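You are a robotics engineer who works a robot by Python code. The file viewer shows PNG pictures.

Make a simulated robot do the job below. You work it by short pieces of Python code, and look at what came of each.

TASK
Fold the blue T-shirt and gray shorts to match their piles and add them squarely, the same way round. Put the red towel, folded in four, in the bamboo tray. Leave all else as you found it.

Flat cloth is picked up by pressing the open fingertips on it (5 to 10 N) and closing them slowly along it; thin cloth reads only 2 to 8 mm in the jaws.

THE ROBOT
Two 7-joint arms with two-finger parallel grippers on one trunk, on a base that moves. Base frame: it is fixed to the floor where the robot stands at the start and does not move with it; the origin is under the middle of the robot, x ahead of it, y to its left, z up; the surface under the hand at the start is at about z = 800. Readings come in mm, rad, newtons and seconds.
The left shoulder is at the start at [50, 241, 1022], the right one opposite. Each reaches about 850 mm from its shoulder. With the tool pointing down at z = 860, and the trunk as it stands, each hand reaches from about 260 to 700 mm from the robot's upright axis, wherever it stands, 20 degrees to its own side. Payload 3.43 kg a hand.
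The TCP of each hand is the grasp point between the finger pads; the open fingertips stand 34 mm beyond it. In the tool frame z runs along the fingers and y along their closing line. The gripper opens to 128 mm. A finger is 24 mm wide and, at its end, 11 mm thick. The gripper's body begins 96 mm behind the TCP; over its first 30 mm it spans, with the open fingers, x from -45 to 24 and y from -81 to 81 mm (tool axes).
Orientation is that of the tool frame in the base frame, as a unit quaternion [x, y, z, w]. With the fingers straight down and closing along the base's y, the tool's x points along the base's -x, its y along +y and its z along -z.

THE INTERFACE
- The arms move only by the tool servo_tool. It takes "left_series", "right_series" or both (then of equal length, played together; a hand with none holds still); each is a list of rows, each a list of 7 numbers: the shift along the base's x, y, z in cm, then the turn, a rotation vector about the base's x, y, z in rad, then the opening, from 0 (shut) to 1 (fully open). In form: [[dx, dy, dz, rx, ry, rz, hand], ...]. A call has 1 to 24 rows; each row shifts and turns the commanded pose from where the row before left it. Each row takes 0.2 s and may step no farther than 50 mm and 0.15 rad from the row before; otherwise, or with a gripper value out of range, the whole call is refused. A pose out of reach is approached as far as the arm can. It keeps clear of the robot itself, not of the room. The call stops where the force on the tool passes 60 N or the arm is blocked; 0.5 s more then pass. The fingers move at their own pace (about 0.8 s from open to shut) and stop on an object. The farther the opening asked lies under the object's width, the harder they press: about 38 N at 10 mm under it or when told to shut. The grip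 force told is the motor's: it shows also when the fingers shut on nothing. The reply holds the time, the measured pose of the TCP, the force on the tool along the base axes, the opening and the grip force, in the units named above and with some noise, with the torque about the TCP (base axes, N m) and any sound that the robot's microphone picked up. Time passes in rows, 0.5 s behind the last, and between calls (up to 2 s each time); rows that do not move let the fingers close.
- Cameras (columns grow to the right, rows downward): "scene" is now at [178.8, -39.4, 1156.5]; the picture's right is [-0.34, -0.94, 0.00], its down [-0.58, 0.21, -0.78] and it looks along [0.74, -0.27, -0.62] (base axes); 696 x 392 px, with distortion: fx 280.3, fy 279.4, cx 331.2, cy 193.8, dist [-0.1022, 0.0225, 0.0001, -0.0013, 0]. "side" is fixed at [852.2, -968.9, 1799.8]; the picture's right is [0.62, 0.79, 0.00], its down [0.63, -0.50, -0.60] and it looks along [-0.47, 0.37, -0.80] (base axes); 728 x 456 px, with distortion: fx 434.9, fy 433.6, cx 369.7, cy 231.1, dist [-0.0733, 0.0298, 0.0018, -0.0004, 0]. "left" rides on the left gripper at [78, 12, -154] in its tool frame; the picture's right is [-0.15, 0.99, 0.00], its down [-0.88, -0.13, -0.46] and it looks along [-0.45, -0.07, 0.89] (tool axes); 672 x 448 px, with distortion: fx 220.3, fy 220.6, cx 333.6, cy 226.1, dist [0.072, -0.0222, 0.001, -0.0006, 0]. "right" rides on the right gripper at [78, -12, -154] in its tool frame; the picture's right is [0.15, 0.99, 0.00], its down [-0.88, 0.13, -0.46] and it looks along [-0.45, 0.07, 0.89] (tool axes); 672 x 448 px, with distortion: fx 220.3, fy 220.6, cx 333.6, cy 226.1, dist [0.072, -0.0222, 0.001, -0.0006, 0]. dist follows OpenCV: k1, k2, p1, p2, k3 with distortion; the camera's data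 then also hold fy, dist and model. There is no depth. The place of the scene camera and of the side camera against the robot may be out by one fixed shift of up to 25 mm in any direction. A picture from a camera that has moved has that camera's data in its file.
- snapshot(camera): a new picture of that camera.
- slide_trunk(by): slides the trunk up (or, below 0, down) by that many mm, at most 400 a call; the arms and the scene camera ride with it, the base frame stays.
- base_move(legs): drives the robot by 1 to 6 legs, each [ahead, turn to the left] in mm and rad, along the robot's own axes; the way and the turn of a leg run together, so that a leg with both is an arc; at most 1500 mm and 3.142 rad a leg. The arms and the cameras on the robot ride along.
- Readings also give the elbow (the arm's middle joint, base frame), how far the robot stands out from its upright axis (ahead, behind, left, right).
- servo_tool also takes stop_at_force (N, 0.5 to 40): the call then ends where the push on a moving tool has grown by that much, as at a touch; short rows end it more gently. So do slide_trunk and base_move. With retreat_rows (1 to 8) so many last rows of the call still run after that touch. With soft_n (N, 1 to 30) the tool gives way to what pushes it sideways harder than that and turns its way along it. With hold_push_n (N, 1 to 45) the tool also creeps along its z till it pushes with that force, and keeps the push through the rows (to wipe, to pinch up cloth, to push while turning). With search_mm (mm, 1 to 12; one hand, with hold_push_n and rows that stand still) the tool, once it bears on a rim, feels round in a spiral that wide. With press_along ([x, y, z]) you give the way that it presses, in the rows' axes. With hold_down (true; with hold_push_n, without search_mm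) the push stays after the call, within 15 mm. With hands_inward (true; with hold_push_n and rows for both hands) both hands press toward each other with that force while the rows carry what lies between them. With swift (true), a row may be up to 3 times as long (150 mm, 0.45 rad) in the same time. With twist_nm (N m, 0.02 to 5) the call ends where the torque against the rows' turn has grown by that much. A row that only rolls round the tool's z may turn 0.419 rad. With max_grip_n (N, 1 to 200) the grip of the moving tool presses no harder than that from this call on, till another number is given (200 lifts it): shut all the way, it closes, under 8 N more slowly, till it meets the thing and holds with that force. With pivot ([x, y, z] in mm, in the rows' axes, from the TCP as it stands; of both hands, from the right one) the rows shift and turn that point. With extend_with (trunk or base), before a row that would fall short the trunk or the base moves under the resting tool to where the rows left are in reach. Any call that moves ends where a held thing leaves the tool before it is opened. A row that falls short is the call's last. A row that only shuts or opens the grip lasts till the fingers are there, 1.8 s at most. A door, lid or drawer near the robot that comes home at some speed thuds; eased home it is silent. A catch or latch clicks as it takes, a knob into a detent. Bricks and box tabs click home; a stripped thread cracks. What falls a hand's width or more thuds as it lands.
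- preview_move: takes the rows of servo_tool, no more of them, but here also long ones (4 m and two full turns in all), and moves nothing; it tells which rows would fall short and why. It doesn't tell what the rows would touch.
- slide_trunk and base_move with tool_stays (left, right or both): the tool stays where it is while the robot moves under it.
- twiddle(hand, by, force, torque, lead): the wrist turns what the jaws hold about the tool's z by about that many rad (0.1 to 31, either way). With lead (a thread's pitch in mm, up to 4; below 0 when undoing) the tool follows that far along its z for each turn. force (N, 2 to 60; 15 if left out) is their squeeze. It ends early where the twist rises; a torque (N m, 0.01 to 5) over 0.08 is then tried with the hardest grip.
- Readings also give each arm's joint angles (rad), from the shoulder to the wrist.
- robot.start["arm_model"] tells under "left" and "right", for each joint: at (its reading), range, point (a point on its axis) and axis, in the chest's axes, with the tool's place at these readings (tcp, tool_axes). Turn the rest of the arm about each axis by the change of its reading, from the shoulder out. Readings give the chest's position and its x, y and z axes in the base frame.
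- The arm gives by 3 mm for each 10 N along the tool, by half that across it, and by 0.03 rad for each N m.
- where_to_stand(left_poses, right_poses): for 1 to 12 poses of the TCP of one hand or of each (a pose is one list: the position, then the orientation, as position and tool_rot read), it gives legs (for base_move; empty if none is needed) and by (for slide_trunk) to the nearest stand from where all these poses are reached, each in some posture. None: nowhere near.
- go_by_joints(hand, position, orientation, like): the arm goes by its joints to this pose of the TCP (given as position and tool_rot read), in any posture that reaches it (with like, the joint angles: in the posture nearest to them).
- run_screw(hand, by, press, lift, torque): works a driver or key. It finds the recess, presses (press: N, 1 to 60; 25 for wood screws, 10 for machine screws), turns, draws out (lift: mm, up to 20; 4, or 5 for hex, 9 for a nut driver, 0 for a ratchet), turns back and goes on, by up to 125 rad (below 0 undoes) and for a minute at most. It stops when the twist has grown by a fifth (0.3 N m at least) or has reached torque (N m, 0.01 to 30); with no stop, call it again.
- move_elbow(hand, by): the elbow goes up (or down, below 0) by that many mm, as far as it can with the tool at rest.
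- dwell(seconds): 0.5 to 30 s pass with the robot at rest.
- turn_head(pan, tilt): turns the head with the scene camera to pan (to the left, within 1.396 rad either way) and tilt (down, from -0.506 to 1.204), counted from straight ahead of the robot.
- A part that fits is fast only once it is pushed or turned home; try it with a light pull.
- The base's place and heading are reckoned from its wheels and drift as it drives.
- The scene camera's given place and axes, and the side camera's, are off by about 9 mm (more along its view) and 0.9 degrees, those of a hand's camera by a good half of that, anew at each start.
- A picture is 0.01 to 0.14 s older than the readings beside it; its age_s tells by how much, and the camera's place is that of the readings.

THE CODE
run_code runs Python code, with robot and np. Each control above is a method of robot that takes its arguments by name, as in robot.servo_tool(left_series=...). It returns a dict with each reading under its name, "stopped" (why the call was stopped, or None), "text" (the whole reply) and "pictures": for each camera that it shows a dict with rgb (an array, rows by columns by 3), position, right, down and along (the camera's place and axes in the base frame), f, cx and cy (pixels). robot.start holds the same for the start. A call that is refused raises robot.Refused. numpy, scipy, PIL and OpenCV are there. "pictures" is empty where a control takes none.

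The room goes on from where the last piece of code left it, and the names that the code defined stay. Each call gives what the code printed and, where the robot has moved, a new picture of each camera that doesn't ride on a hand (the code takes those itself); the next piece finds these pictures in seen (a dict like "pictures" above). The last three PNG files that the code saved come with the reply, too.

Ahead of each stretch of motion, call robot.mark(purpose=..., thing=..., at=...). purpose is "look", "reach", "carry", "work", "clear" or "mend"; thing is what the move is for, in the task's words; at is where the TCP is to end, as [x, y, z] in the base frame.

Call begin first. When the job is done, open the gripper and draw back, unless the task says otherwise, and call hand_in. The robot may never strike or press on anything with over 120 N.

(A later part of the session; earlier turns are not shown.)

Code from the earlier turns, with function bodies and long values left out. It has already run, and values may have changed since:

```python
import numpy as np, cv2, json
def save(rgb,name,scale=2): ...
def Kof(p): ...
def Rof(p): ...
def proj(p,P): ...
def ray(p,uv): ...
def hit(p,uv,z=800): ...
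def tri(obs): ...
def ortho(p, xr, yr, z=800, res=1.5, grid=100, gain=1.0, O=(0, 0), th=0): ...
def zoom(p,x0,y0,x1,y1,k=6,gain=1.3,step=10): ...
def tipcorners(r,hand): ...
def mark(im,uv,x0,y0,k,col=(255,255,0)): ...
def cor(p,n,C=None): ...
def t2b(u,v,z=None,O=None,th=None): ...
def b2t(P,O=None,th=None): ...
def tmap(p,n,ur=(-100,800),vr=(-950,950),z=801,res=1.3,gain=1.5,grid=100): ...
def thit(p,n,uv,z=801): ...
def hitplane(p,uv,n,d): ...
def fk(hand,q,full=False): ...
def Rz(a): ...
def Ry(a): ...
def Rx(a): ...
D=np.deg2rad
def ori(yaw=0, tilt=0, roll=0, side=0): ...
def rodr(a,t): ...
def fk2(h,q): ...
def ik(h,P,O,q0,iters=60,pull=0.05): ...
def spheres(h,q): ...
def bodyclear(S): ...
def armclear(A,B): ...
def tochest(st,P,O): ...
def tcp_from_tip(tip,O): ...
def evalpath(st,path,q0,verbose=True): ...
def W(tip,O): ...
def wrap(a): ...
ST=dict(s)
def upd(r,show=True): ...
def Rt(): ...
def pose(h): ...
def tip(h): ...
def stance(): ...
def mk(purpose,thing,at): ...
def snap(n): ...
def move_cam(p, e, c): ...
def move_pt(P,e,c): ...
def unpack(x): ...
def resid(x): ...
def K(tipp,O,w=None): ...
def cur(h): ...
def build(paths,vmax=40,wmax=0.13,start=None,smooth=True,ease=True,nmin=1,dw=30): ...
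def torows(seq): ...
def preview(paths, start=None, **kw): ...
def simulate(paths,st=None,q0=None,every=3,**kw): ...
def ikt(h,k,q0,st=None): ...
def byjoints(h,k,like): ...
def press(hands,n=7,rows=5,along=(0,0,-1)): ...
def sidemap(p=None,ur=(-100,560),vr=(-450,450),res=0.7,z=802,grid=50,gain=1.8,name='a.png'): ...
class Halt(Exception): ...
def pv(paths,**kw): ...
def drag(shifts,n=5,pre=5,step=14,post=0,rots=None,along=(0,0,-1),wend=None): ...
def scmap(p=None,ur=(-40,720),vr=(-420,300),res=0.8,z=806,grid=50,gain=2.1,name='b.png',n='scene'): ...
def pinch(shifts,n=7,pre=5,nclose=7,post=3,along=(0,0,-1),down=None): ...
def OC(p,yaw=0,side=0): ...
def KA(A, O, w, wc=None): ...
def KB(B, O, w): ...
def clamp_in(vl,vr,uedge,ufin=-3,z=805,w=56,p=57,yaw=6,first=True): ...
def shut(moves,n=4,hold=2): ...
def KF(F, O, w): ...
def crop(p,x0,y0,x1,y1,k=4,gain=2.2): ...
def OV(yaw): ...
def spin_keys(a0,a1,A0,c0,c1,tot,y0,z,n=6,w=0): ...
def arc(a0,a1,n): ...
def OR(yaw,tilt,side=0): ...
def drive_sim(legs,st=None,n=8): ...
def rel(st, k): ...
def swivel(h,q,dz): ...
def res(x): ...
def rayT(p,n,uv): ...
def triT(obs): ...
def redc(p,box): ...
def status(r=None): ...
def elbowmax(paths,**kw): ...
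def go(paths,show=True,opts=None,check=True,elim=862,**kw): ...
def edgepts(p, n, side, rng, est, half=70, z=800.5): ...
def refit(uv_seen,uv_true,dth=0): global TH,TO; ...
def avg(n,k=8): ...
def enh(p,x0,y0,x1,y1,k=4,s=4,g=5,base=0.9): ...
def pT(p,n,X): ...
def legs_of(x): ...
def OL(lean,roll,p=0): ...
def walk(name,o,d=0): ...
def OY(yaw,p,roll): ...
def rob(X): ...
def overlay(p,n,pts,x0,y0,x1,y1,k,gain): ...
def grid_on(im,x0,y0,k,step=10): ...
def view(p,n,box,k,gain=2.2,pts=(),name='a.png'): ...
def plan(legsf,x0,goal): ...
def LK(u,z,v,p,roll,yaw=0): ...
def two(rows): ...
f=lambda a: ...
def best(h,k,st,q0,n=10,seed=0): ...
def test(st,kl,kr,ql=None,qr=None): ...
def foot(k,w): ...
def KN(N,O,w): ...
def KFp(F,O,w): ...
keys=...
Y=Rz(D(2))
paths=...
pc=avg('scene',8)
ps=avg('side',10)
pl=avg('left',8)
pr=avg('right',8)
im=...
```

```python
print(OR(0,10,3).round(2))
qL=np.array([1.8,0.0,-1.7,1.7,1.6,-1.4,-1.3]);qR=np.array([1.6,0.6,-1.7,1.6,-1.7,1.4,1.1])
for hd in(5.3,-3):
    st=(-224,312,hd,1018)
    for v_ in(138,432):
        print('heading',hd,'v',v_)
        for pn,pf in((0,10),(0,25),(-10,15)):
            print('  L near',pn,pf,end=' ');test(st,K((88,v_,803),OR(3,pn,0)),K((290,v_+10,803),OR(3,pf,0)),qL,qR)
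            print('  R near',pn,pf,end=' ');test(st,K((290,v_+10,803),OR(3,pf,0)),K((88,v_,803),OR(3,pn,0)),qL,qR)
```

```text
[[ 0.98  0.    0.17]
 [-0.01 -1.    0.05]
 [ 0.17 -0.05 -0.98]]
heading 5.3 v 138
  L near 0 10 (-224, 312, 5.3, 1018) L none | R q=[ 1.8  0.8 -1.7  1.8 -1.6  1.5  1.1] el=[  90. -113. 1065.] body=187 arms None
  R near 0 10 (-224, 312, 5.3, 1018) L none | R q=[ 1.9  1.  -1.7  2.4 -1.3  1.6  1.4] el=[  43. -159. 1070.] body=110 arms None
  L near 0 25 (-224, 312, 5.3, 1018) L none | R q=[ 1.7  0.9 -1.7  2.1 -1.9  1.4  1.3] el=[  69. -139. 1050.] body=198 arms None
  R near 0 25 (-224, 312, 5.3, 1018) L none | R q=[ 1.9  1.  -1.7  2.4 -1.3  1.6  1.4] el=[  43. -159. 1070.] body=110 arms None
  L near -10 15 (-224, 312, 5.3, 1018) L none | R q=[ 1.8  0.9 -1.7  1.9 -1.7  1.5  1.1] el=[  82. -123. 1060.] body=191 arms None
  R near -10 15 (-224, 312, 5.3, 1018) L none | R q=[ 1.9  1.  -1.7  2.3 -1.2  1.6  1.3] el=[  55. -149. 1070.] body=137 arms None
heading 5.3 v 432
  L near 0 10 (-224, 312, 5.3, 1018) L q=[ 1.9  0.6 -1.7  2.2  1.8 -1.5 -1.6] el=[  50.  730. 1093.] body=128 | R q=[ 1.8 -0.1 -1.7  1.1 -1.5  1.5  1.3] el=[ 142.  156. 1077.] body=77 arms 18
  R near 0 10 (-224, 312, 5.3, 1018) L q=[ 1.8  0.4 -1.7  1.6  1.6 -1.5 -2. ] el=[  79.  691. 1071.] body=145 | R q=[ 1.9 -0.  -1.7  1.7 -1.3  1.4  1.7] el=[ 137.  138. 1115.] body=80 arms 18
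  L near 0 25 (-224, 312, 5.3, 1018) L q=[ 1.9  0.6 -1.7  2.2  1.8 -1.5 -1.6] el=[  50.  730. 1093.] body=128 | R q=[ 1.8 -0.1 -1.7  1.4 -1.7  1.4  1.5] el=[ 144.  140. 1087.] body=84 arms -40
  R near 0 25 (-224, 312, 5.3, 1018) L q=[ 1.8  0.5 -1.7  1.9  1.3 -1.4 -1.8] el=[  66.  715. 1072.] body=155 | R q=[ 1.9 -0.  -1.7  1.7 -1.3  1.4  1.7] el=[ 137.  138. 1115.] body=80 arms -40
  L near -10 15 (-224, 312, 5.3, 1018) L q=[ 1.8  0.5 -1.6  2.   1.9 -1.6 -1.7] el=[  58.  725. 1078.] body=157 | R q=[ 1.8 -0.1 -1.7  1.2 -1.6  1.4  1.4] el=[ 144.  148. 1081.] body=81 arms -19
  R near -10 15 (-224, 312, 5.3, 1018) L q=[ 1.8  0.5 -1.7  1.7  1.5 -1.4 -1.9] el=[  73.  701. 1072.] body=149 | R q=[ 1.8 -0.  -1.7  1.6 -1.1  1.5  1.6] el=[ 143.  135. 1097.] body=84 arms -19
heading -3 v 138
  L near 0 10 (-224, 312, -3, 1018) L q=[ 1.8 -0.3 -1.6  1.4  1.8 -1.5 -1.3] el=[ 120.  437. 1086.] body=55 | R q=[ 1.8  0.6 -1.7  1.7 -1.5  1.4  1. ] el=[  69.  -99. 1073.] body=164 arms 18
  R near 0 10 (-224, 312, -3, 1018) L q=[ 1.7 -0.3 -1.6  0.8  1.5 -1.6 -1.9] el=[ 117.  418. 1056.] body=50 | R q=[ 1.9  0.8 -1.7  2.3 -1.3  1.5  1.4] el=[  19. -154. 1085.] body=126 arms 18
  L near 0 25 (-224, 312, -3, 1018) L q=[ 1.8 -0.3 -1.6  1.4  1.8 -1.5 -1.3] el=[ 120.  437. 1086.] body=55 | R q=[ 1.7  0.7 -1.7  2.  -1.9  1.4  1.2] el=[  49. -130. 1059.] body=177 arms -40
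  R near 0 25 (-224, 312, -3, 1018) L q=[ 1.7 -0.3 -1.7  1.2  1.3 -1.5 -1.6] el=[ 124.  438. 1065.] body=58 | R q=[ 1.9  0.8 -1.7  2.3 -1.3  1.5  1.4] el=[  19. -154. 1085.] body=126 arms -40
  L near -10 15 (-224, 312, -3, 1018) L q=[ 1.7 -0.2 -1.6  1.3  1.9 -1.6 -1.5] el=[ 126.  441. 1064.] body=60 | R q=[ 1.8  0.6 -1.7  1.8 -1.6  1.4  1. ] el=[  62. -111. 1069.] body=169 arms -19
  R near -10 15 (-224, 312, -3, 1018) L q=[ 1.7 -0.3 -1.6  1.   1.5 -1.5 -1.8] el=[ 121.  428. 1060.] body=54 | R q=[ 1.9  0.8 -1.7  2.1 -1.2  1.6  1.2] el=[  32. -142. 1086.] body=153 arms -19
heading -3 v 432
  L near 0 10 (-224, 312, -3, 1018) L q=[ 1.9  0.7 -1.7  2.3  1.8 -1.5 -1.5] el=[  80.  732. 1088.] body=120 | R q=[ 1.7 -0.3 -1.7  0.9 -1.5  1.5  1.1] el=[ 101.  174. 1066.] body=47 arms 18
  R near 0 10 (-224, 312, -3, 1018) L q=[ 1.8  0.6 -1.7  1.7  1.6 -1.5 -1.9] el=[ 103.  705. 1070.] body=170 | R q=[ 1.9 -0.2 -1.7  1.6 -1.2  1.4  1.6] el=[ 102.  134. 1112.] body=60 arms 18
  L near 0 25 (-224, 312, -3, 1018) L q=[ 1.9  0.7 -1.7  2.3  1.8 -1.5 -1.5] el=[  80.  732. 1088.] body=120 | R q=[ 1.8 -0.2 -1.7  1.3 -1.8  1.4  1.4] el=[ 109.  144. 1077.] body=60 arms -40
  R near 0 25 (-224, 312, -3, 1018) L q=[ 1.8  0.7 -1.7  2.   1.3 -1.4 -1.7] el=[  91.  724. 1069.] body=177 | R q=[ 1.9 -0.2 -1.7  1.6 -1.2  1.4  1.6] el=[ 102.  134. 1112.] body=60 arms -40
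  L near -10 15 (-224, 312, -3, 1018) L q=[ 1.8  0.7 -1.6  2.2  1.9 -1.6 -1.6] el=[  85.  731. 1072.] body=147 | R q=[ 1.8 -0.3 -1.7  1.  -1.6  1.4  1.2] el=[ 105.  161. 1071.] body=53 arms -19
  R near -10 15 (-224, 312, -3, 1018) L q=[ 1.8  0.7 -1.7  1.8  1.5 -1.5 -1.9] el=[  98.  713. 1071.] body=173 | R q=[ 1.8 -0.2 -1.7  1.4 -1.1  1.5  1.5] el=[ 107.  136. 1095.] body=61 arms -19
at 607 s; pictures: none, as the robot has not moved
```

```python
qL=np.array([1.9,0.3,-1.9,1.2,1.8,-1.5,-1.0]);qR=np.array([1.8,0.3,-1.6,1.5,-1.7,1.4,0.0])
for st in[(-200,350,15,1018),(-215,370,22,1018),(-200,400,15,1018),(-220,400,25,1018),(-200,420,20,1018)]:
    for ll,lr in((15,35),(22,45)):
        print(ll,lr,end=' ');test(st,K((278,843,812),OL(ll,0,0)),K((278,727,812),OL(lr,0,0)),qL,qR)
```

```text
15 35 (-200, 350, 15, 1018) L q=[ 1.8  0.7 -1.8  1.2  1.5 -1.6 -1.3] el=[ -17.  831. 1069.] body=172 | R q=[ 1.6 -0.2 -1.5  0.8 -1.5  1.  -0.3] el=[ 177.  289. 1016.] body=66 arms 31
22 45 (-200, 350, 15, 1018) L q=[ 1.8  0.6 -1.8  1.3  1.4 -1.7 -1.2] el=[ -11.  824. 1073.] body=169 | R q=[ 1.5 -0.1 -1.5  1.1 -1.5  0.9 -0.3] el=[197. 247. 989.] body=86 arms 39
15 35 (-215, 370, 22, 1018) L q=[ 1.7  0.4 -1.7  0.9  1.5 -1.6 -1.4] el=[ -21.  806. 1065.] body=138 | R q=[ 1.5  0.1 -1.5  1.1 -1.5  1.  -0.2] el=[ 210.  280. 1012.] body=103 arms 31
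22 45 (-215, 370, 22, 1018) L q=[ 1.8  0.3 -1.8  1.   1.4 -1.6 -1.3] el=[ -17.  800. 1068.] body=135 | R q=[ 1.5  0.2 -1.4  1.3 -1.6  0.9 -0.2] el=[221. 241. 985.] body=119 arms 39
15 35 (-200, 400, 15, 1018) L q=[ 1.8  0.6 -1.8  1.3  1.5 -1.6 -1.2] el=[  -7.  870. 1077.] body=167 | R q=[ 1.5 -0.  -1.5  1.1 -1.5  1.  -0.2] el=[ 204.  281. 1013.] body=93 arms 31
22 45 (-200, 400, 15, 1018) L q=[ 1.8  0.6 -1.9  1.3  1.5 -1.7 -1.1] el=[   2.  860. 1082.] body=161 | R q=[ 1.5  0.1 -1.4  1.3 -1.6  0.9 -0.2] el=[213. 243. 984.] body=109 arms 39
15 35 (-220, 400, 25, 1018) L q=[ 1.7  0.2 -1.7  0.8  1.5 -1.6 -1.4] el=[ -20.  809. 1064.] body=120 | R q=[ 1.5  0.3 -1.5  1.3 -1.6  1.  -0.1] el=[ 229.  276. 1010.] body=128 arms 31
22 45 (-220, 400, 25, 1018) L q=[ 1.7  0.2 -1.8  0.9  1.4 -1.6 -1.3] el=[ -16.  803. 1066.] body=117 | R q=[ 1.4  0.4 -1.4  1.4 -1.6  0.9 -0.1] el=[234. 239. 983.] body=141 arms 39
15 35 (-200, 420, 20, 1018) L q=[ 1.8  0.4 -1.8  1.2  1.6 -1.6 -1.2] el=[  -8.  866. 1078.] body=146 | R q=[ 1.5  0.2 -1.5  1.3 -1.6  1.  -0.1] el=[ 233.  276. 1011.] body=120 arms 31
22 45 (-200, 420, 20, 1018) L q=[ 1.8  0.4 -1.8  1.2  1.5 -1.7 -1.1] el=[   0.  855. 1083.] body=141 | R q=[ 1.4  0.3 -1.4  1.5 -1.6  0.9 -0.1] el=[237. 239. 982.] body=134 arms 39
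at 607 s; pictures: none, as the robot has not moved
```

```python
mk('reach','red towel',(190,130,870))
upd(robot.base_move(legs=[[0,D(-8)]]),False)
tl,tr=tip('left'),tip('right');print(tl.round(),tr.round())
Oh=OR(3.5,10,4.5)
paths={'left':[K((200,370,875),Rz(D(-35))@OL(3,0,4),40),K((292,250,872),Rz(D(-72))@OL(8,0,0),44),KN((289,159,842),Oh,44)],
       'right':[K((72,112,856),Rz(D(-35))@OL(2,0,0),42),K((82,118,852),Rz(D(-70))@OL(7,0,-2),44),KN((88,147,838),Oh,44)]}
simulate(paths,every=2);pv(paths)
```

```text
[ 57. 375. 839.] [ 36. 108. 839.]
0 l e=0/0.00 q=[ 2.2  0.4 -1.8  2.3  2.1 -1.3  0.1] el=[  71.  654. 1193.] body=49 | r e=0/0.00 q=[ 1.9  0.9 -1.6  2.4 -1.2  1.7  0. ] el=[ -10. -174. 1092.] body=67 arms=102
2 l e=0/0.00 q=[ 2.1  0.5 -1.8  2.1  2.  -1.4 -0.2] el=[  83.  664. 1170.] body=96 | r e=0/0.00 q=[ 2.   0.9 -1.6  2.4 -1.2  1.6  0.1] el=[ -16. -176. 1097.] body=76 arms=108
4 l e=0/0.00 q=[ 2.1  0.5 -1.7  1.9  1.9 -1.5 -0.6] el=[  94.  663. 1151.] body=142 | r e=0/0.00 q=[ 2.   1.  -1.6  2.3 -1.2  1.6  0.3] el=[ -22. -179. 1100.] body=88 arms=121
6 l e=0/0.00 q=[ 2.   0.4 -1.7  1.7  1.9 -1.6 -1. ] el=[ 108.  643. 1138.] body=136 | r e=0/0.00 q=[ 2.   1.  -1.6  2.3 -1.2  1.6  0.5] el=[ -28. -183. 1101.] body=92 arms=129
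8 l e=0/0.00 q=[ 1.9  0.2 -1.7  1.4  1.8 -1.6 -1.3] el=[ 124.  586. 1129.] body=113 | r e=0/0.00 q=[ 2.   1.  -1.6  2.4 -1.2  1.5  0.7] el=[ -33. -186. 1100.] body=94 arms=118
10 l e=0/0.00 q=[ 1.9 -0.  -1.7  1.1  1.8 -1.6 -1.6] el=[ 127.  518. 1119.] body=85 | r e=0/0.00 q=[ 2.   1.  -1.6  2.4 -1.2  1.5  0.9] el=[ -36. -188. 1099.] body=97 arms=95
12 l e=0/0.00 q=[ 1.9 -0.3 -1.7  0.8  1.7 -1.6 -1.8] el=[ 111.  436. 1101.] body=50 | r e=0/0.00 q=[ 2.   1.  -1.7  2.4 -1.3  1.5  1.2] el=[ -36. -189. 1096.] body=101 arms=65
14 l e=85/0.15 q=[ 1.8 -0.4 -1.6  0.5  1.6 -1.7 -2. ] el=[ 105.  410. 1078.] body=41 | r e=0/0.00 q=[ 2.   1.  -1.7  2.4 -1.4  1.5  1.3] el=[ -34. -189. 1092.] body=105 arms=114
14 left hand would fall short: row 13, 14 (row 13: the arm would meet the robot's body; short by 34.0 mm and 0.07 rad; no clear posture reaches the last pose from here; it does with the tool turned by [-0.244, -0.07, -0.052] rad about the base axes; with extend_with the robot looks for a place from which the rows are in reach)
at 608 s; pictures: scene, side
```

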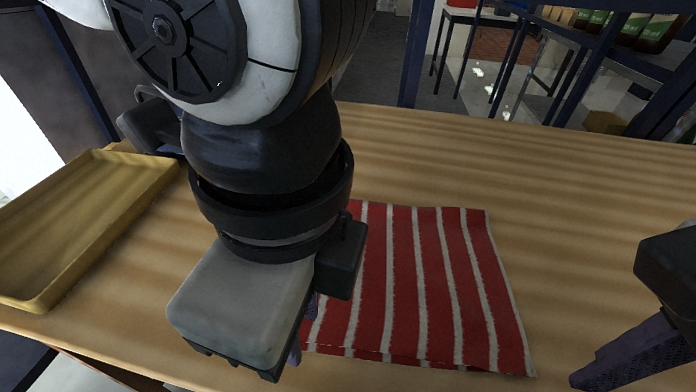

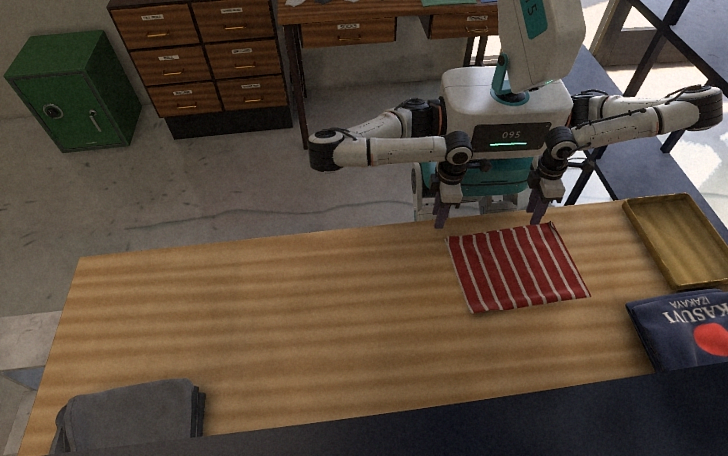

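```python
print(np.round(stance(),1))
for pf,yw,pn in((18,3.5,12),(22,-4,15),(25,-8,15),(18,-10,12),(30,-10,18)):
    Of=OR(yw,pf,3.5);On=OR(3.5,pn,4.5)
    paths={'left':[K((200,370,875),Rz(D(-35))@OL(3,0,4),40),K((292,250,872),Rz(D(-72))@OL(12,0,0),44),KN((289,159,838),Of,44),KN((289,159,804),Of,44)],
       'right':[K((72,112,856),Rz(D(-35))@OL(2,0,0),42),K((82,118,852),Rz(D(-70))@OL(7,0,-2),44),KN((88,147,838),On,44),KN((88,147,804),On,44)]}
    print(pf,yw,pn,end=': ');pv(paths)
    test(stance(),paths['left'][-1],paths['right'][-1],np.array([1.8,-0.2,-1.7,1.0,1.5,-1.6,-1.8]),np.array([2,1,-1.7,2.4,-1.3,1.5,1.2]))
```

```text
[-224.9  314.6   -2.6 1017.6]
18 3.5 12: 15 left hand would fall short: row 13 (row 13: the arm would meet the robot's body; short by 28.0 mm and 0.052 rad; no clear posture reaches the last pose from here; it does with the tool turned by [-0.244, -0.07, -0.07] rad about the base axes; with extend_with the robot looks for a place from which the rows are in reach)
(np.float64(-224.93490942077796), np.float64(314.6141269256514), np.float64(-2.563450266992855), 1017.6) L none | R none arms None
22 -4 15: 15 left hand would fall short: row 13 (row 13: the arm would meet the robot's body; short by 22.0 mm and 0.07 rad; no clear posture reaches the last pose from here; it does with the tool turned by [-0.244, -0.052, -0.087] rad about the base axes; with extend_with the robot looks for a place from which the rows are in reach)
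right hand would fall short: row 14, 15 (row 14: joint 4 at its end (1 is at the shoulder); short by 14.0 mm and 0.035 rad; the last pose is in reach with the trunk moved by -50.0 mm; with extend_with the robot looks for a place from which the rows are in reach)
(np.float64(-224.93490942077796), np.float64(314.6141269256514), np.float64(-2.563450266992855), 1017.6) L q=[ 1.7 -0.3 -1.6  1.   1.4 -1.5 -1.8] el=[ 114.  421. 1059.] body=48 | R none arms None
25 -8 15: 16 right hand would fall short: row 15, 16 (row 15: joint 4 at its end (1 is at the shoulder); short by 15.0 mm and 0.035 rad; the last pose is in reach with the trunk moved by -50.0 mm; with extend_with the robot looks for a place from which the rows are in reach)
(np.float64(-224.93490942077796), np.float64(314.6141269256514), np.float64(-2.563450266992855), 1017.6) L q=[ 1.7 -0.3 -1.7  1.1  1.3 -1.5 -1.8] el=[ 120.  434. 1061.] body=54 | R none arms None
18 -10 12: 15 left hand would fall short: row 13 (row 13: the arm would meet the robot's body; short by 18.0 mm and 0.087 rad; another posture of the arm reaches the last pose; with extend_with the robot looks for a place from which the rows are in reach)
(np.float64(-224.93490942077796), np.float64(314.6141269256514), np.float64(-2.563450266992855), 1017.6) L q=[ 1.7 -0.3 -1.6  1.   1.4 -1.5 -2. ] el=[ 116.  425. 1058.] body=50 | R none arms None
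30 -10 18: 16 left hand would fall short: row 14, 15, 16 (row 14: the arm would meet the robot's body; short by 4.0 mm and 0.017 rad; another posture of the arm reaches the last pose; with extend_with the robot looks for a place from which the rows are in reach)
right hand would fall short: row 14, 15, 16 (row 14: joint 4 at its end (1 is at the shoulder); short by 5.0 mm and 0.052 rad; the last pose is in reach with the trunk moved by -100.0 mm; with extend_with the robot looks for a place from which the rows are in reach)
(np.float64(-224.93490942077796), np.float64(314.6141269256514), np.float64(-2.563450266992855), 1017.6) L q=[ 1.7 -0.2 -1.7  1.3  1.2 -1.4 -1.7] el=[ 124.  445. 1061.] body=60 | R none arms None
at 608 s; pictures: scene, side
```

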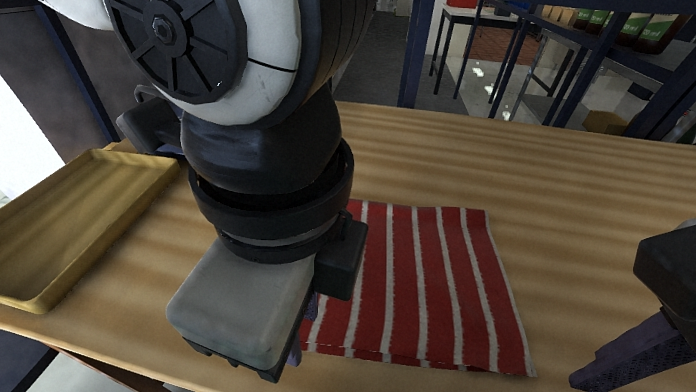

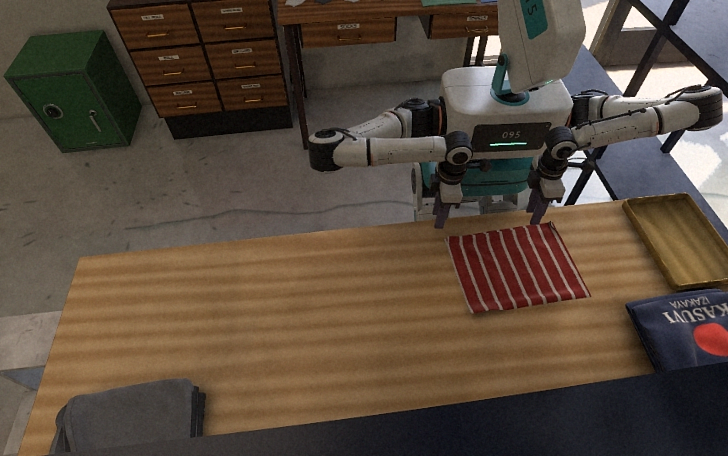

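```python
qL=np.array([1.8,-0.2,-1.7,1.0,1.5,-1.6,-1.8]);qR=np.array([2,1,-1.7,2.4,-1.3,1.5,1.2]);qR2=np.array([1.9,-0.2,-1.7,1.6,-1.2,1.4,1.6])
for hd in(-7,-9,-11):
    st=(-225,314.6,hd,1018)
    for pf,pn in((14,9),):
        print('start',end=' ');test(st,KN((289,159,804),OR(0,pf,3.5),44),KN((88,147,804),OR(3.5,pn,4.5),44),qL,qR)
        print('hover',end=' ');test(st,KN((289,159,840),OR(0,pf,3.5),44),KN((88,147,840),OR(3.5,pn,4.5),44),qL,qR)
        for sd in(0,8):
            print(' end',sd,end=' ');test(st,K((286,440,810),OR(0,10,sd)),K((72,432,810),OR(0,8,sd)),qL,qR2)
```

```text
start (-225, 314.6, -7, 1018) L q=[ 1.7 -0.3 -1.6  0.9  1.5 -1.6 -1.8] el=[ 127.  406. 1059.] body=54 | R q=[ 1.9  0.9 -1.7  2.4 -1.5  1.4  1.3] el=[ -37. -187. 1073.] body=116 arms 27
hover (-225, 314.6, -7, 1018) L q=[ 1.8 -0.3 -1.6  0.9  1.6 -1.6 -1.9] el=[ 122.  403. 1081.] body=50 | R q=[ 2.   0.9 -1.6  2.4 -1.4  1.5  1.3] el=[ -43. -185. 1094.] body=116 arms 27
 end 0 (-225, 314.6, -7, 1018) L q=[ 1.8  0.7 -1.7  1.8  1.6 -1.5 -1.9] el=[ 112.  713. 1069.] body=180 | R q=[ 2.  -0.3 -1.7  1.7 -1.3  1.4  1.8] el=[  71.  141. 1142.] body=42 arms 54
 end 8 (-225, 314.6, -7, 1018) L q=[ 1.9  0.6 -1.8  1.8  1.6 -1.6 -1.9] el=[ 126.  681. 1089.] body=167 | R q=[ 2.  -0.2 -1.6  1.8 -1.4  1.2  1.9] el=[  81.  104. 1135.] body=61 arms 53
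start (-225, 314.6, -9, 1018) L q=[ 1.7 -0.2 -1.6  1.   1.5 -1.6 -1.8] el=[ 138.  409. 1062.] body=61 | R q=[ 1.9  0.9 -1.7  2.4 -1.5  1.4  1.3] el=[ -43. -185. 1076.] body=120 arms 27
hover (-225, 314.6, -9, 1018) L q=[ 1.8 -0.2 -1.6  0.9  1.6 -1.6 -1.8] el=[ 133.  407. 1084.] body=58 | R q=[ 2.   0.9 -1.6  2.3 -1.4  1.4  1.3] el=[ -49. -183. 1098.] body=120 arms 27
 end 0 (-225, 314.6, -9, 1018) L q=[ 1.8  0.8 -1.7  1.9  1.6 -1.5 -1.9] el=[ 117.  715. 1067.] body=186 | R q=[ 2.  -0.3 -1.7  1.6 -1.3  1.4  1.8] el=[  63.  139. 1141.] body=38 arms 54
 end 8 (-225, 314.6, -9, 1018) L q=[ 1.9  0.7 -1.8  1.8  1.6 -1.6 -1.9] el=[ 131.  683. 1087.] body=173 | R q=[ 2.  -0.2 -1.6  1.8 -1.4  1.2  1.8] el=[  73.  102. 1133.] body=57 arms 53
start (-225, 314.6, -11, 1018) L q=[ 1.7 -0.2 -1.7  1.   1.5 -1.6 -1.8] el=[ 148.  412. 1065.] body=69 | R q=[ 1.9  0.8 -1.7  2.3 -1.5  1.4  1.3] el=[ -49. -183. 1079.] body=124 arms 27
hover (-225, 314.6, -11, 1018) L q=[ 1.8 -0.2 -1.6  1.   1.6 -1.6 -1.8] el=[ 143.  410. 1087.] body=65 | R q=[ 2.   0.8 -1.6  2.3 -1.4  1.4  1.2] el=[ -55. -180. 1101.] body=124 arms 27
 end 0 (-225, 314.6, -11, 1018) L q=[ 1.8  0.9 -1.7  1.9  1.6 -1.5 -1.9] el=[ 122.  717. 1065.] body=191 | R q=[ 2.  -0.3 -1.6  1.6 -1.3  1.4  1.7] el=[  55.  139. 1139.] body=33 arms 54
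 end 8 (-225, 314.6, -11, 1018) L q=[ 1.9  0.7 -1.8  1.9  1.6 -1.6 -1.9] el=[ 137.  686. 1086.] body=178 | R q=[ 2.  -0.2 -1.6  1.8 -1.4  1.2  1.8] el=[  65.  101. 1132.] body=53 arms 53
at 608 s; pictures: none, as the robot has not moved
```

```python
upd(robot.base_move(legs=[[0,D(-6)]]),False)
print(np.round(stance(),1),tip('left').round(),tip('right').round())
Of=OR(1,14,3.5);On=OR(3.5,9,4.5)
paths={'left':[K((205,345,872),Rz(D(-40))@OL(3,0,4),40),K((292,240,868),Rz(D(-75))@OL(11,0,0),44),KN((289,159,836),Of,44)],
       'right':[K((40,92,852),Rz(D(-38))@OL(0,0,0),42),K((72,110,848),Rz(D(-70))@OL(6,0,-2),44),KN((88,147,834),On,44)]}
simulate(paths,every=4)
go(paths)
pl=avg('left',10);pr=avg('right',10)
im=np.hstack([tmap(pl,'left',(220,340),(80,220),z=804,res=0.22,gain=1.7,grid=20),tmap(pr,'right',(40,160),(70,210),z=804,res=0.22,gain=2.0,grid=20)]);save(im,'b.png',1)
```

```text
[-224.3  311.9   -8.1 1017.6] [ 62. 345. 839.] [ 14.  82. 839.]
0 l e=0/0.00 q=[ 2.2  0.4 -1.8  2.3  2.1 -1.3  0. ] el=[ 104.  622. 1193.] body=48 | r e=0/0.00 q=[ 1.9  0.9 -1.6  2.4 -1.2  1.7  0. ] el=[ -57. -195. 1092.] body=65 arms=102
4 l e=0/0.00 q=[ 2.1  0.5 -1.7  1.9  1.9 -1.5 -0.7] el=[ 124.  642. 1147.] body=149 | r e=0/0.00 q=[ 2.   0.9 -1.6  2.4 -1.2  1.6  0.3] el=[ -60. -192. 1106.] body=74 arms=132
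8 l e=0/0.00 q=[ 2.   0.3 -1.7  1.5  1.8 -1.6 -1.3] el=[ 148.  563. 1129.] body=119 | r e=0/0.00 q=[ 2.   0.9 -1.7  2.3 -1.2  1.5  0.7] el=[ -60. -191. 1108.] body=92 arms=114
12 l e=0/0.00 q=[ 1.9 -0.2 -1.7  1.   1.7 -1.6 -1.8] el=[ 134.  424. 1100.] body=62 | r e=0/0.00 q=[ 2.   0.9 -1.7  2.3 -1.3  1.4  1.2] el=[ -49. -185. 1106.] body=114 arms=35
13 l e=0/0.00 q=[ 1.8 -0.3 -1.7  0.9  1.6 -1.6 -1.8] el=[ 127.  404. 1091.] body=54 | r e=0/0.00 q=[ 2.   0.9 -1.7  2.4 -1.4  1.4  1.3] el=[ -46. -184. 1104.] body=117 arms=28
rows 13
l tip [288.7 136.5 834.8] z [ 0.24  0.07 -0.97] F [-2.6 -0.7  1.2] w 42.0 g 0.0 q [ 1.9  -0.27 -1.82  0.93  1.78 -1.5  -1.82] el [ 122.  401. 1108.]
r tip [ 89.  125.1 832.5] z [ 0.15  0.09 -0.99] F [-1.2 -0.2  0.8] w 43.0 g 0.1 q [ 1.97  0.87 -1.66  2.35 -1.36  1.42  1.27] el [ -44. -184. 1100.]
stance [-224.3  311.9   -8.1 1017.8] t 612.3 stopped None []
at 612 s; pictures: scene, side, b.png
```

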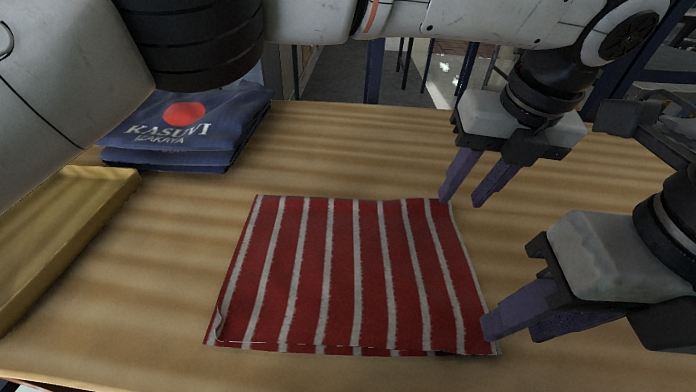

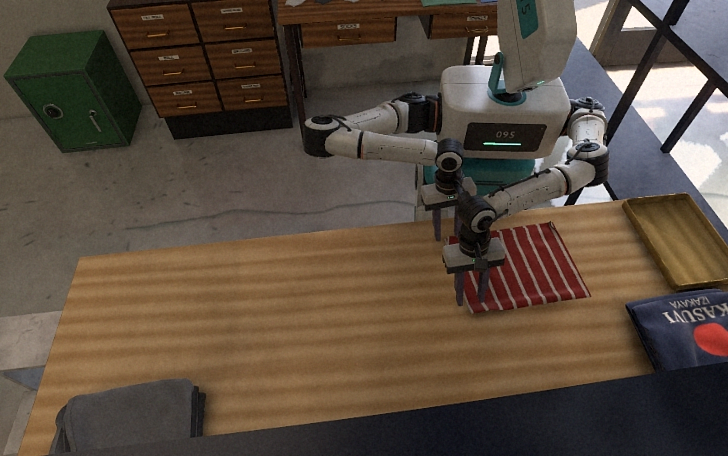

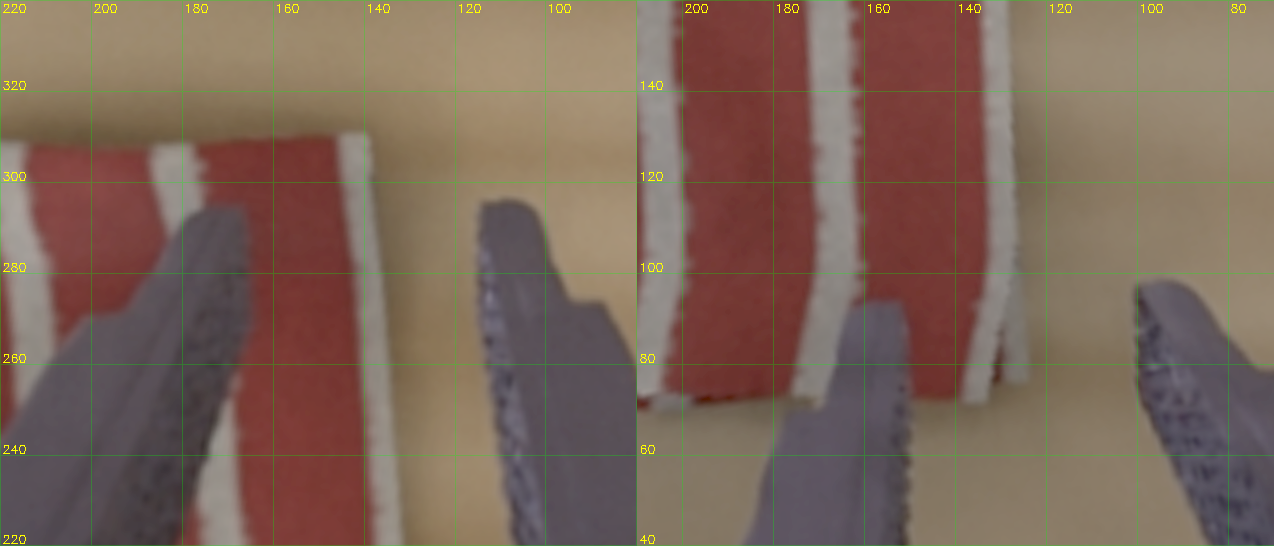

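```python
mk('reach','red towel',(190,150,838))
go({'left':[KN((293,158,807.3),Of,44)],'right':[KN((88,150,806.8),On,44)]},vmax=14,show=False)
yl=pose('left')[1][:2,1];yr=pose('right')[1][:2,1]
mk('work','red towel',(190,155,838))
pinch({'left':tuple(-20*yl),'right':tuple(-20*yr)},n=7,pre=4,nclose=7,post=3)
pl=avg('left',8);pr=avg('right',8)
im=np.hstack([crop(pl,260,150,410,280,5,1.7),crop(pr,260,150,410,280,5,2.0)]);save(im,'b.png',1)
```

```text
l tip [294.7 155.7 806.2] z [ 0.24  0.06 -0.97] F [-2.3 -3.8  6.7] w 7.3 g 12.1 q [ 1.85 -0.19 -1.84  1.04  1.72 -1.44 -1.78] el [ 137.  424. 1097.]
r tip [ 90.5 147.6 803.9] z [ 0.16  0.09 -0.98] F [ 0.2 -3.2  9.1] w 8.0 g 22.8 q [ 1.9   0.78 -1.7   2.36 -1.48  1.37  1.38] el [ -19. -168. 1091.]
stance [-224.3  311.9   -8.1 1017.8] t 617.5 stopped None []
at 618 s; pictures: scene, side, b.png
```

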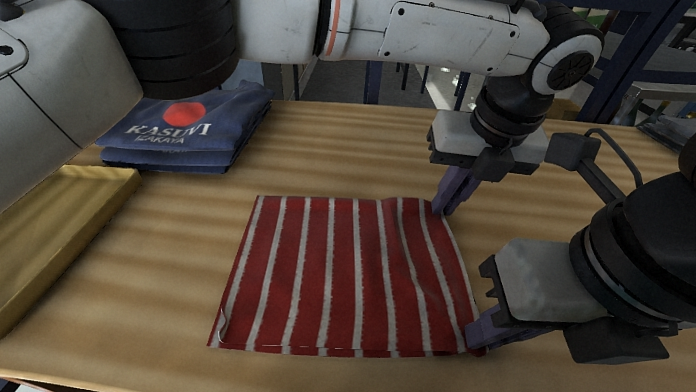

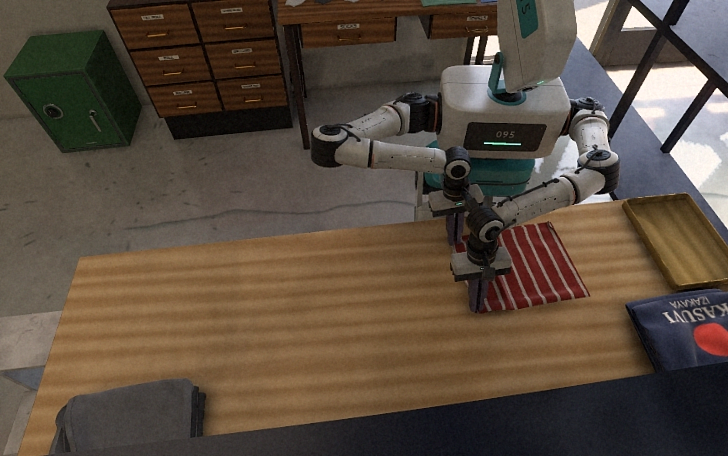

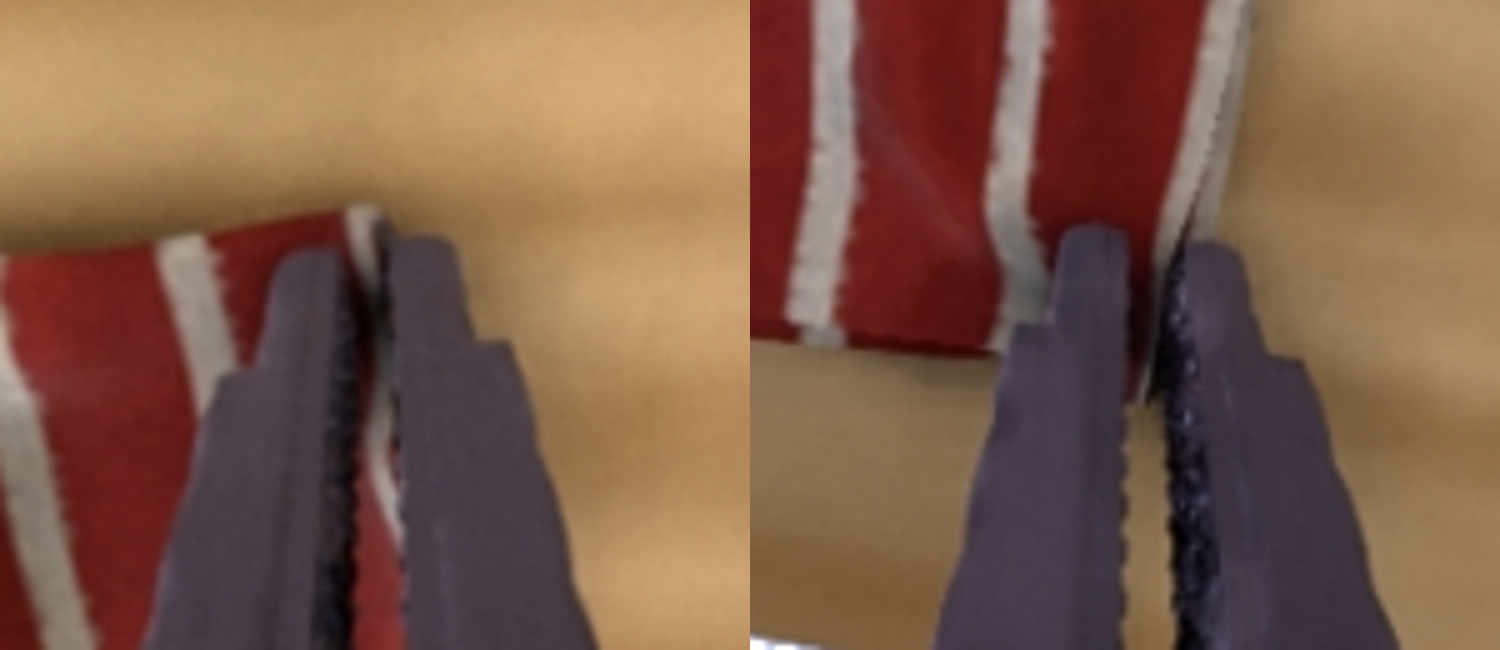

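```python
print(ST['text'][:1500])
r=robot.snapshot(camera='left');print({k:r[k] for k in r if 'width' in k or 'finger' in k or 'clock' in k})
pl=avg('left',16);pr=avg('right',16);pc=avg('scene',16)
im=np.hstack([crop(pl,305,180,365,265,11,1.9),crop(pr,310,180,370,265,11,2.4)]);save(im,'b.png',1)
view(pc,'scene',(390,170,530,370),5,gain=2.2,name='c.png')
```

```text
clock: 617.5
left_position: [671.2, -490.5, 839.1]
left_tool_rot: [0.955, -0.268, 0.126, 0.006]
left_wrist_force: [-3.9, -2.0, 6.7]
left_mean force: [-4.05, -2.0, 7.36]
left_torque: [0.07, -0.45, 0.12]
left_gripper_width: 7.3
left_finger_force: 12.1
left_joint angles: [1.854, -0.187, -1.838, 1.045, 1.721, -1.445, -1.784]
left_elbow: [687.0, -182.0, 1097.0]
right_position: [495.3, -392.1, 837.3]
right_tool_rot: [0.964, -0.249, 0.09, -0.018]
right_wrist_force: [-1.5, -2.8, 9.1]
right_mean force: [-1.14, -2.36, 6.4]
right_torque: [0.09, -0.04, -0.13]
right_gripper_width: 8.0
right_finger_force: 22.8
right_joint angles: [1.901, 0.778, -1.698, 2.361, -1.478, 1.37, 1.382]
right_elbow: [242.0, -603.0, 1091.0]
left joints allow a turn about the tool's z of: [1.222, -4.712]
right joints allow a turn about the tool's z of: [1.571, -4.363]
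trunk travel left (down, up): [-189.0, 212.0]
robot x, y, heading: [320.6, -86.8, -0.697]
stands out: [580.0, 280.0, 300.0, 510.0]
chest position: [320.4, -86.8, 1017.8]
chest axes: [[0.7632, -0.6462, 0.0011], [0.6462, 0.7632, 0.0001], [-0.0009, 0.0006, 1.0]]
head pan, tilt: [0.251, 0.723]
stops so far: 1
{}
at 618 s; pictures: b.png, c.png
```

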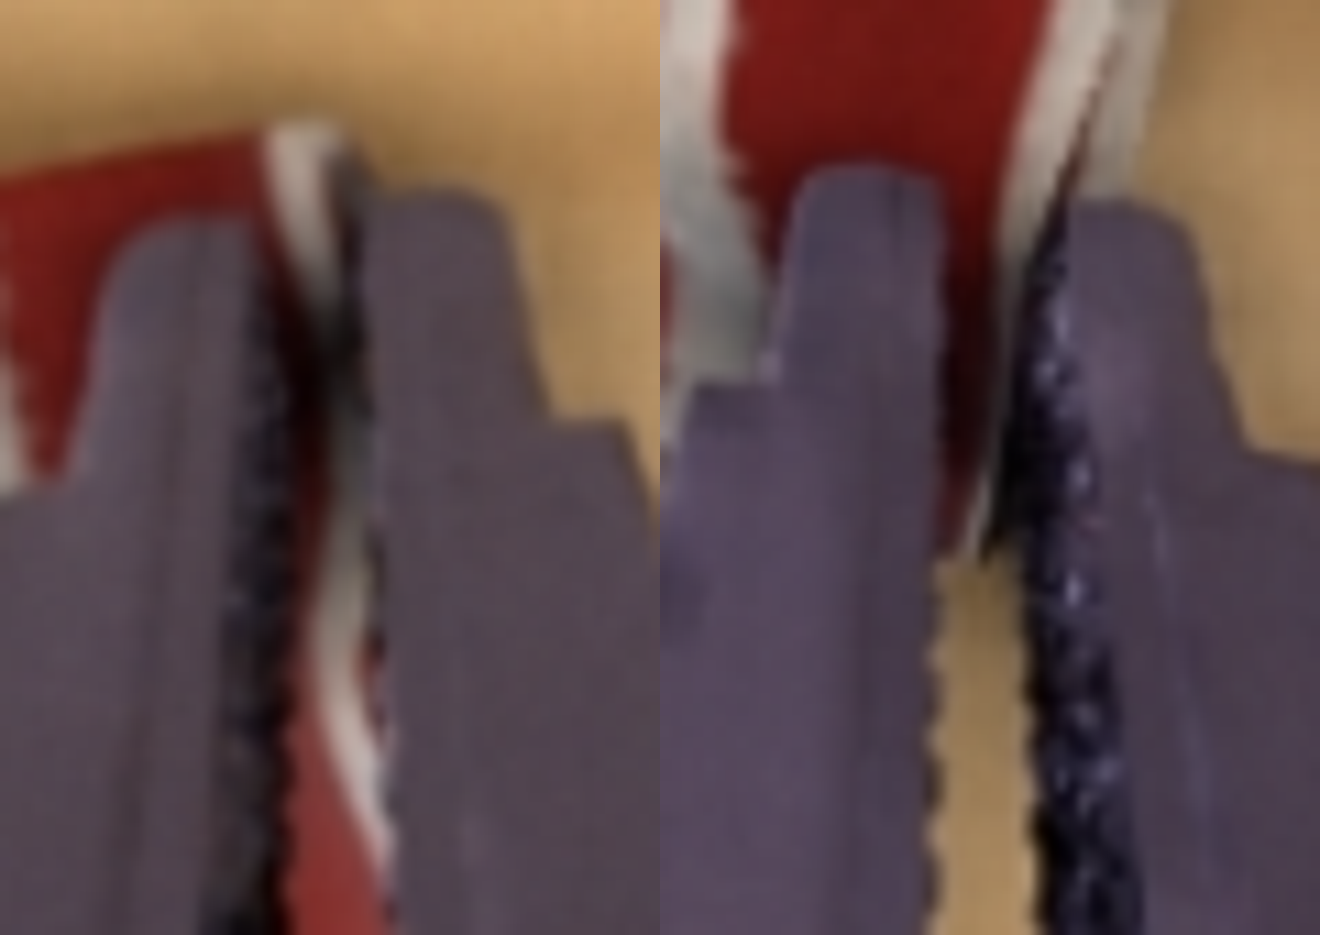

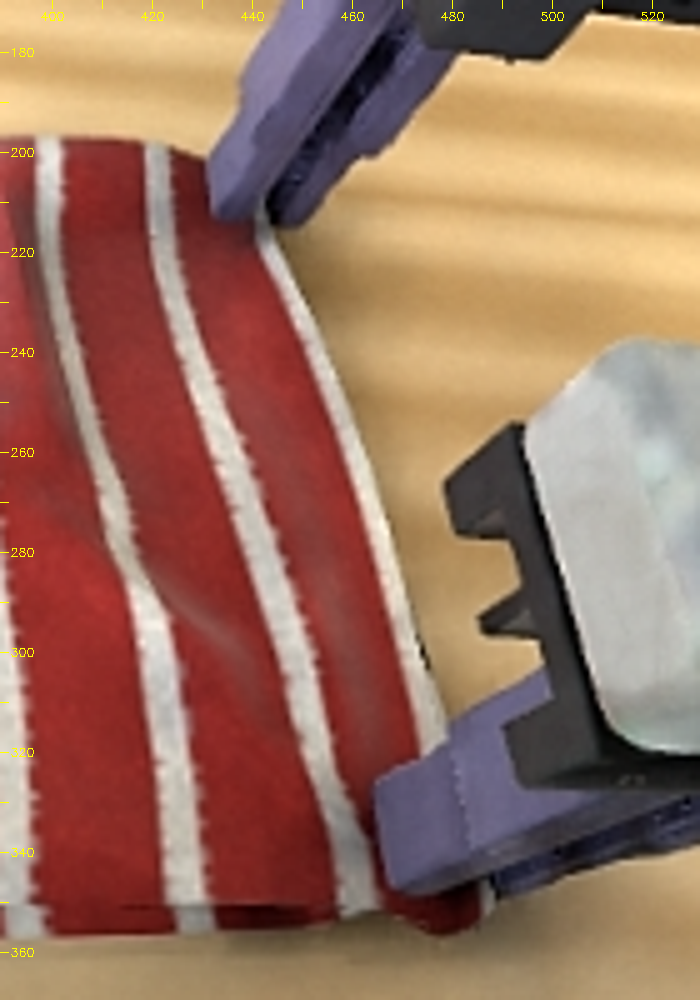

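```python
tl,tr=tip('left'),tip('right')
go({'left':[K(tl+[0,8,34],OR(1,13,2),0)],'right':[K(tr+[0,8,35],OR(3.5,9,2),0)]},vmax=14)
pl=avg('left',8);pr=avg('right',8);pc=avg('scene',10);ps=avg('side',10)
im=np.hstack([crop(pl,260,150,410,280,5,1.7),crop(pr,260,150,410,280,5,2.0)]);save(im,'b.png',1)
view(pc,'scene',(370,160,530,370),5,gain=2.2,name='c.png')
```

```text
l tip [295.  163.7 836.5] z [ 0.22  0.04 -0.97] F [-1.2 -0.6 -0.2] w 0.0 g 29.4 q [ 1.89 -0.14 -1.78  1.06  1.75 -1.49 -1.81] el [ 139.  438. 1110.]
r tip [ 89.5 155.7 835.5] z [ 0.15  0.04 -0.99] F [-1.  -0.6 -0.7] w 1.8 g 37.8 q [ 1.97  0.7  -1.64  2.31 -1.36  1.45  1.4 ] el [  -8. -151. 1113.]
stance [-224.3  311.9   -8.1 1017.8] t 618.8 stopped stopped in row 4 (left hand): the held thing left the tool; the commanded pose is now the measured one []
Traceback (most recent call last):
  File "code241", line 2, in <module>
    go({'left':[K(tl+[0,8,34],OR(1,13,2),0)],'right':[K(tr+[0,8,35],OR(3.5,9,2),0)]},vmax=14)
    ~~^^^^^^^^^^^^^^^^^^^^^^^^^^^^^^^^^^^^^^^^^^^^^^^^^^^^^^^^^^^^^^^^^^^^^^^^^^^^^^^^^^^^^^^
  File "code102", line 12, in go
    return _go(paths,show=show,opts=opts,check=check,**kw)
  File "code32", line 16, in go
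    raise Halt('stopped in rows %d-%d of %d'%(i,j,N))
Halt: stopped in rows 0-4 of 4
at 619 s; pictures: scene, side
```

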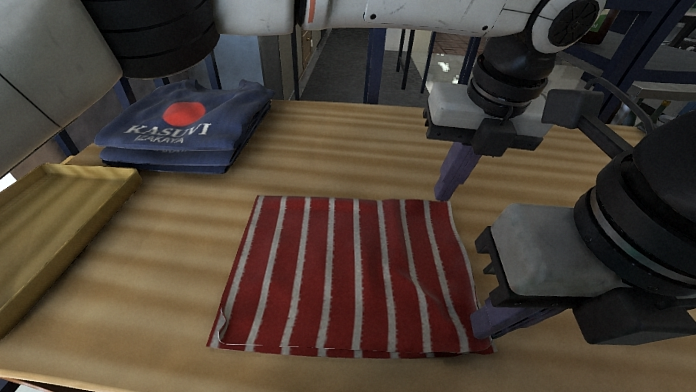

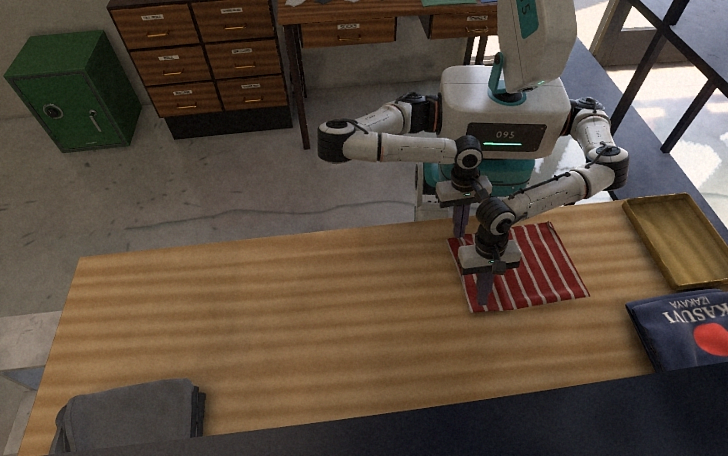

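```python
pl=avg('left',10);pr=avg('right',10);pc=avg('scene',10);ps=avg('side',10)
im=np.hstack([tmap(pl,'left',(220,340),(90,230),z=804,res=0.22,gain=1.7,grid=20),tmap(pr,'right',(40,160),(80,220),z=802,res=0.22,gain=2.0,grid=20)]);save(im,'b.png',1)
view(pc,'scene',(370,160,530,370),5,gain=2.2,name='c.png')
view(ps,'side',(440,222,510,320),10,gain=1.9,name='a.png')
```

```text
at 619 s; pictures: b.png, c.png, a.png
```

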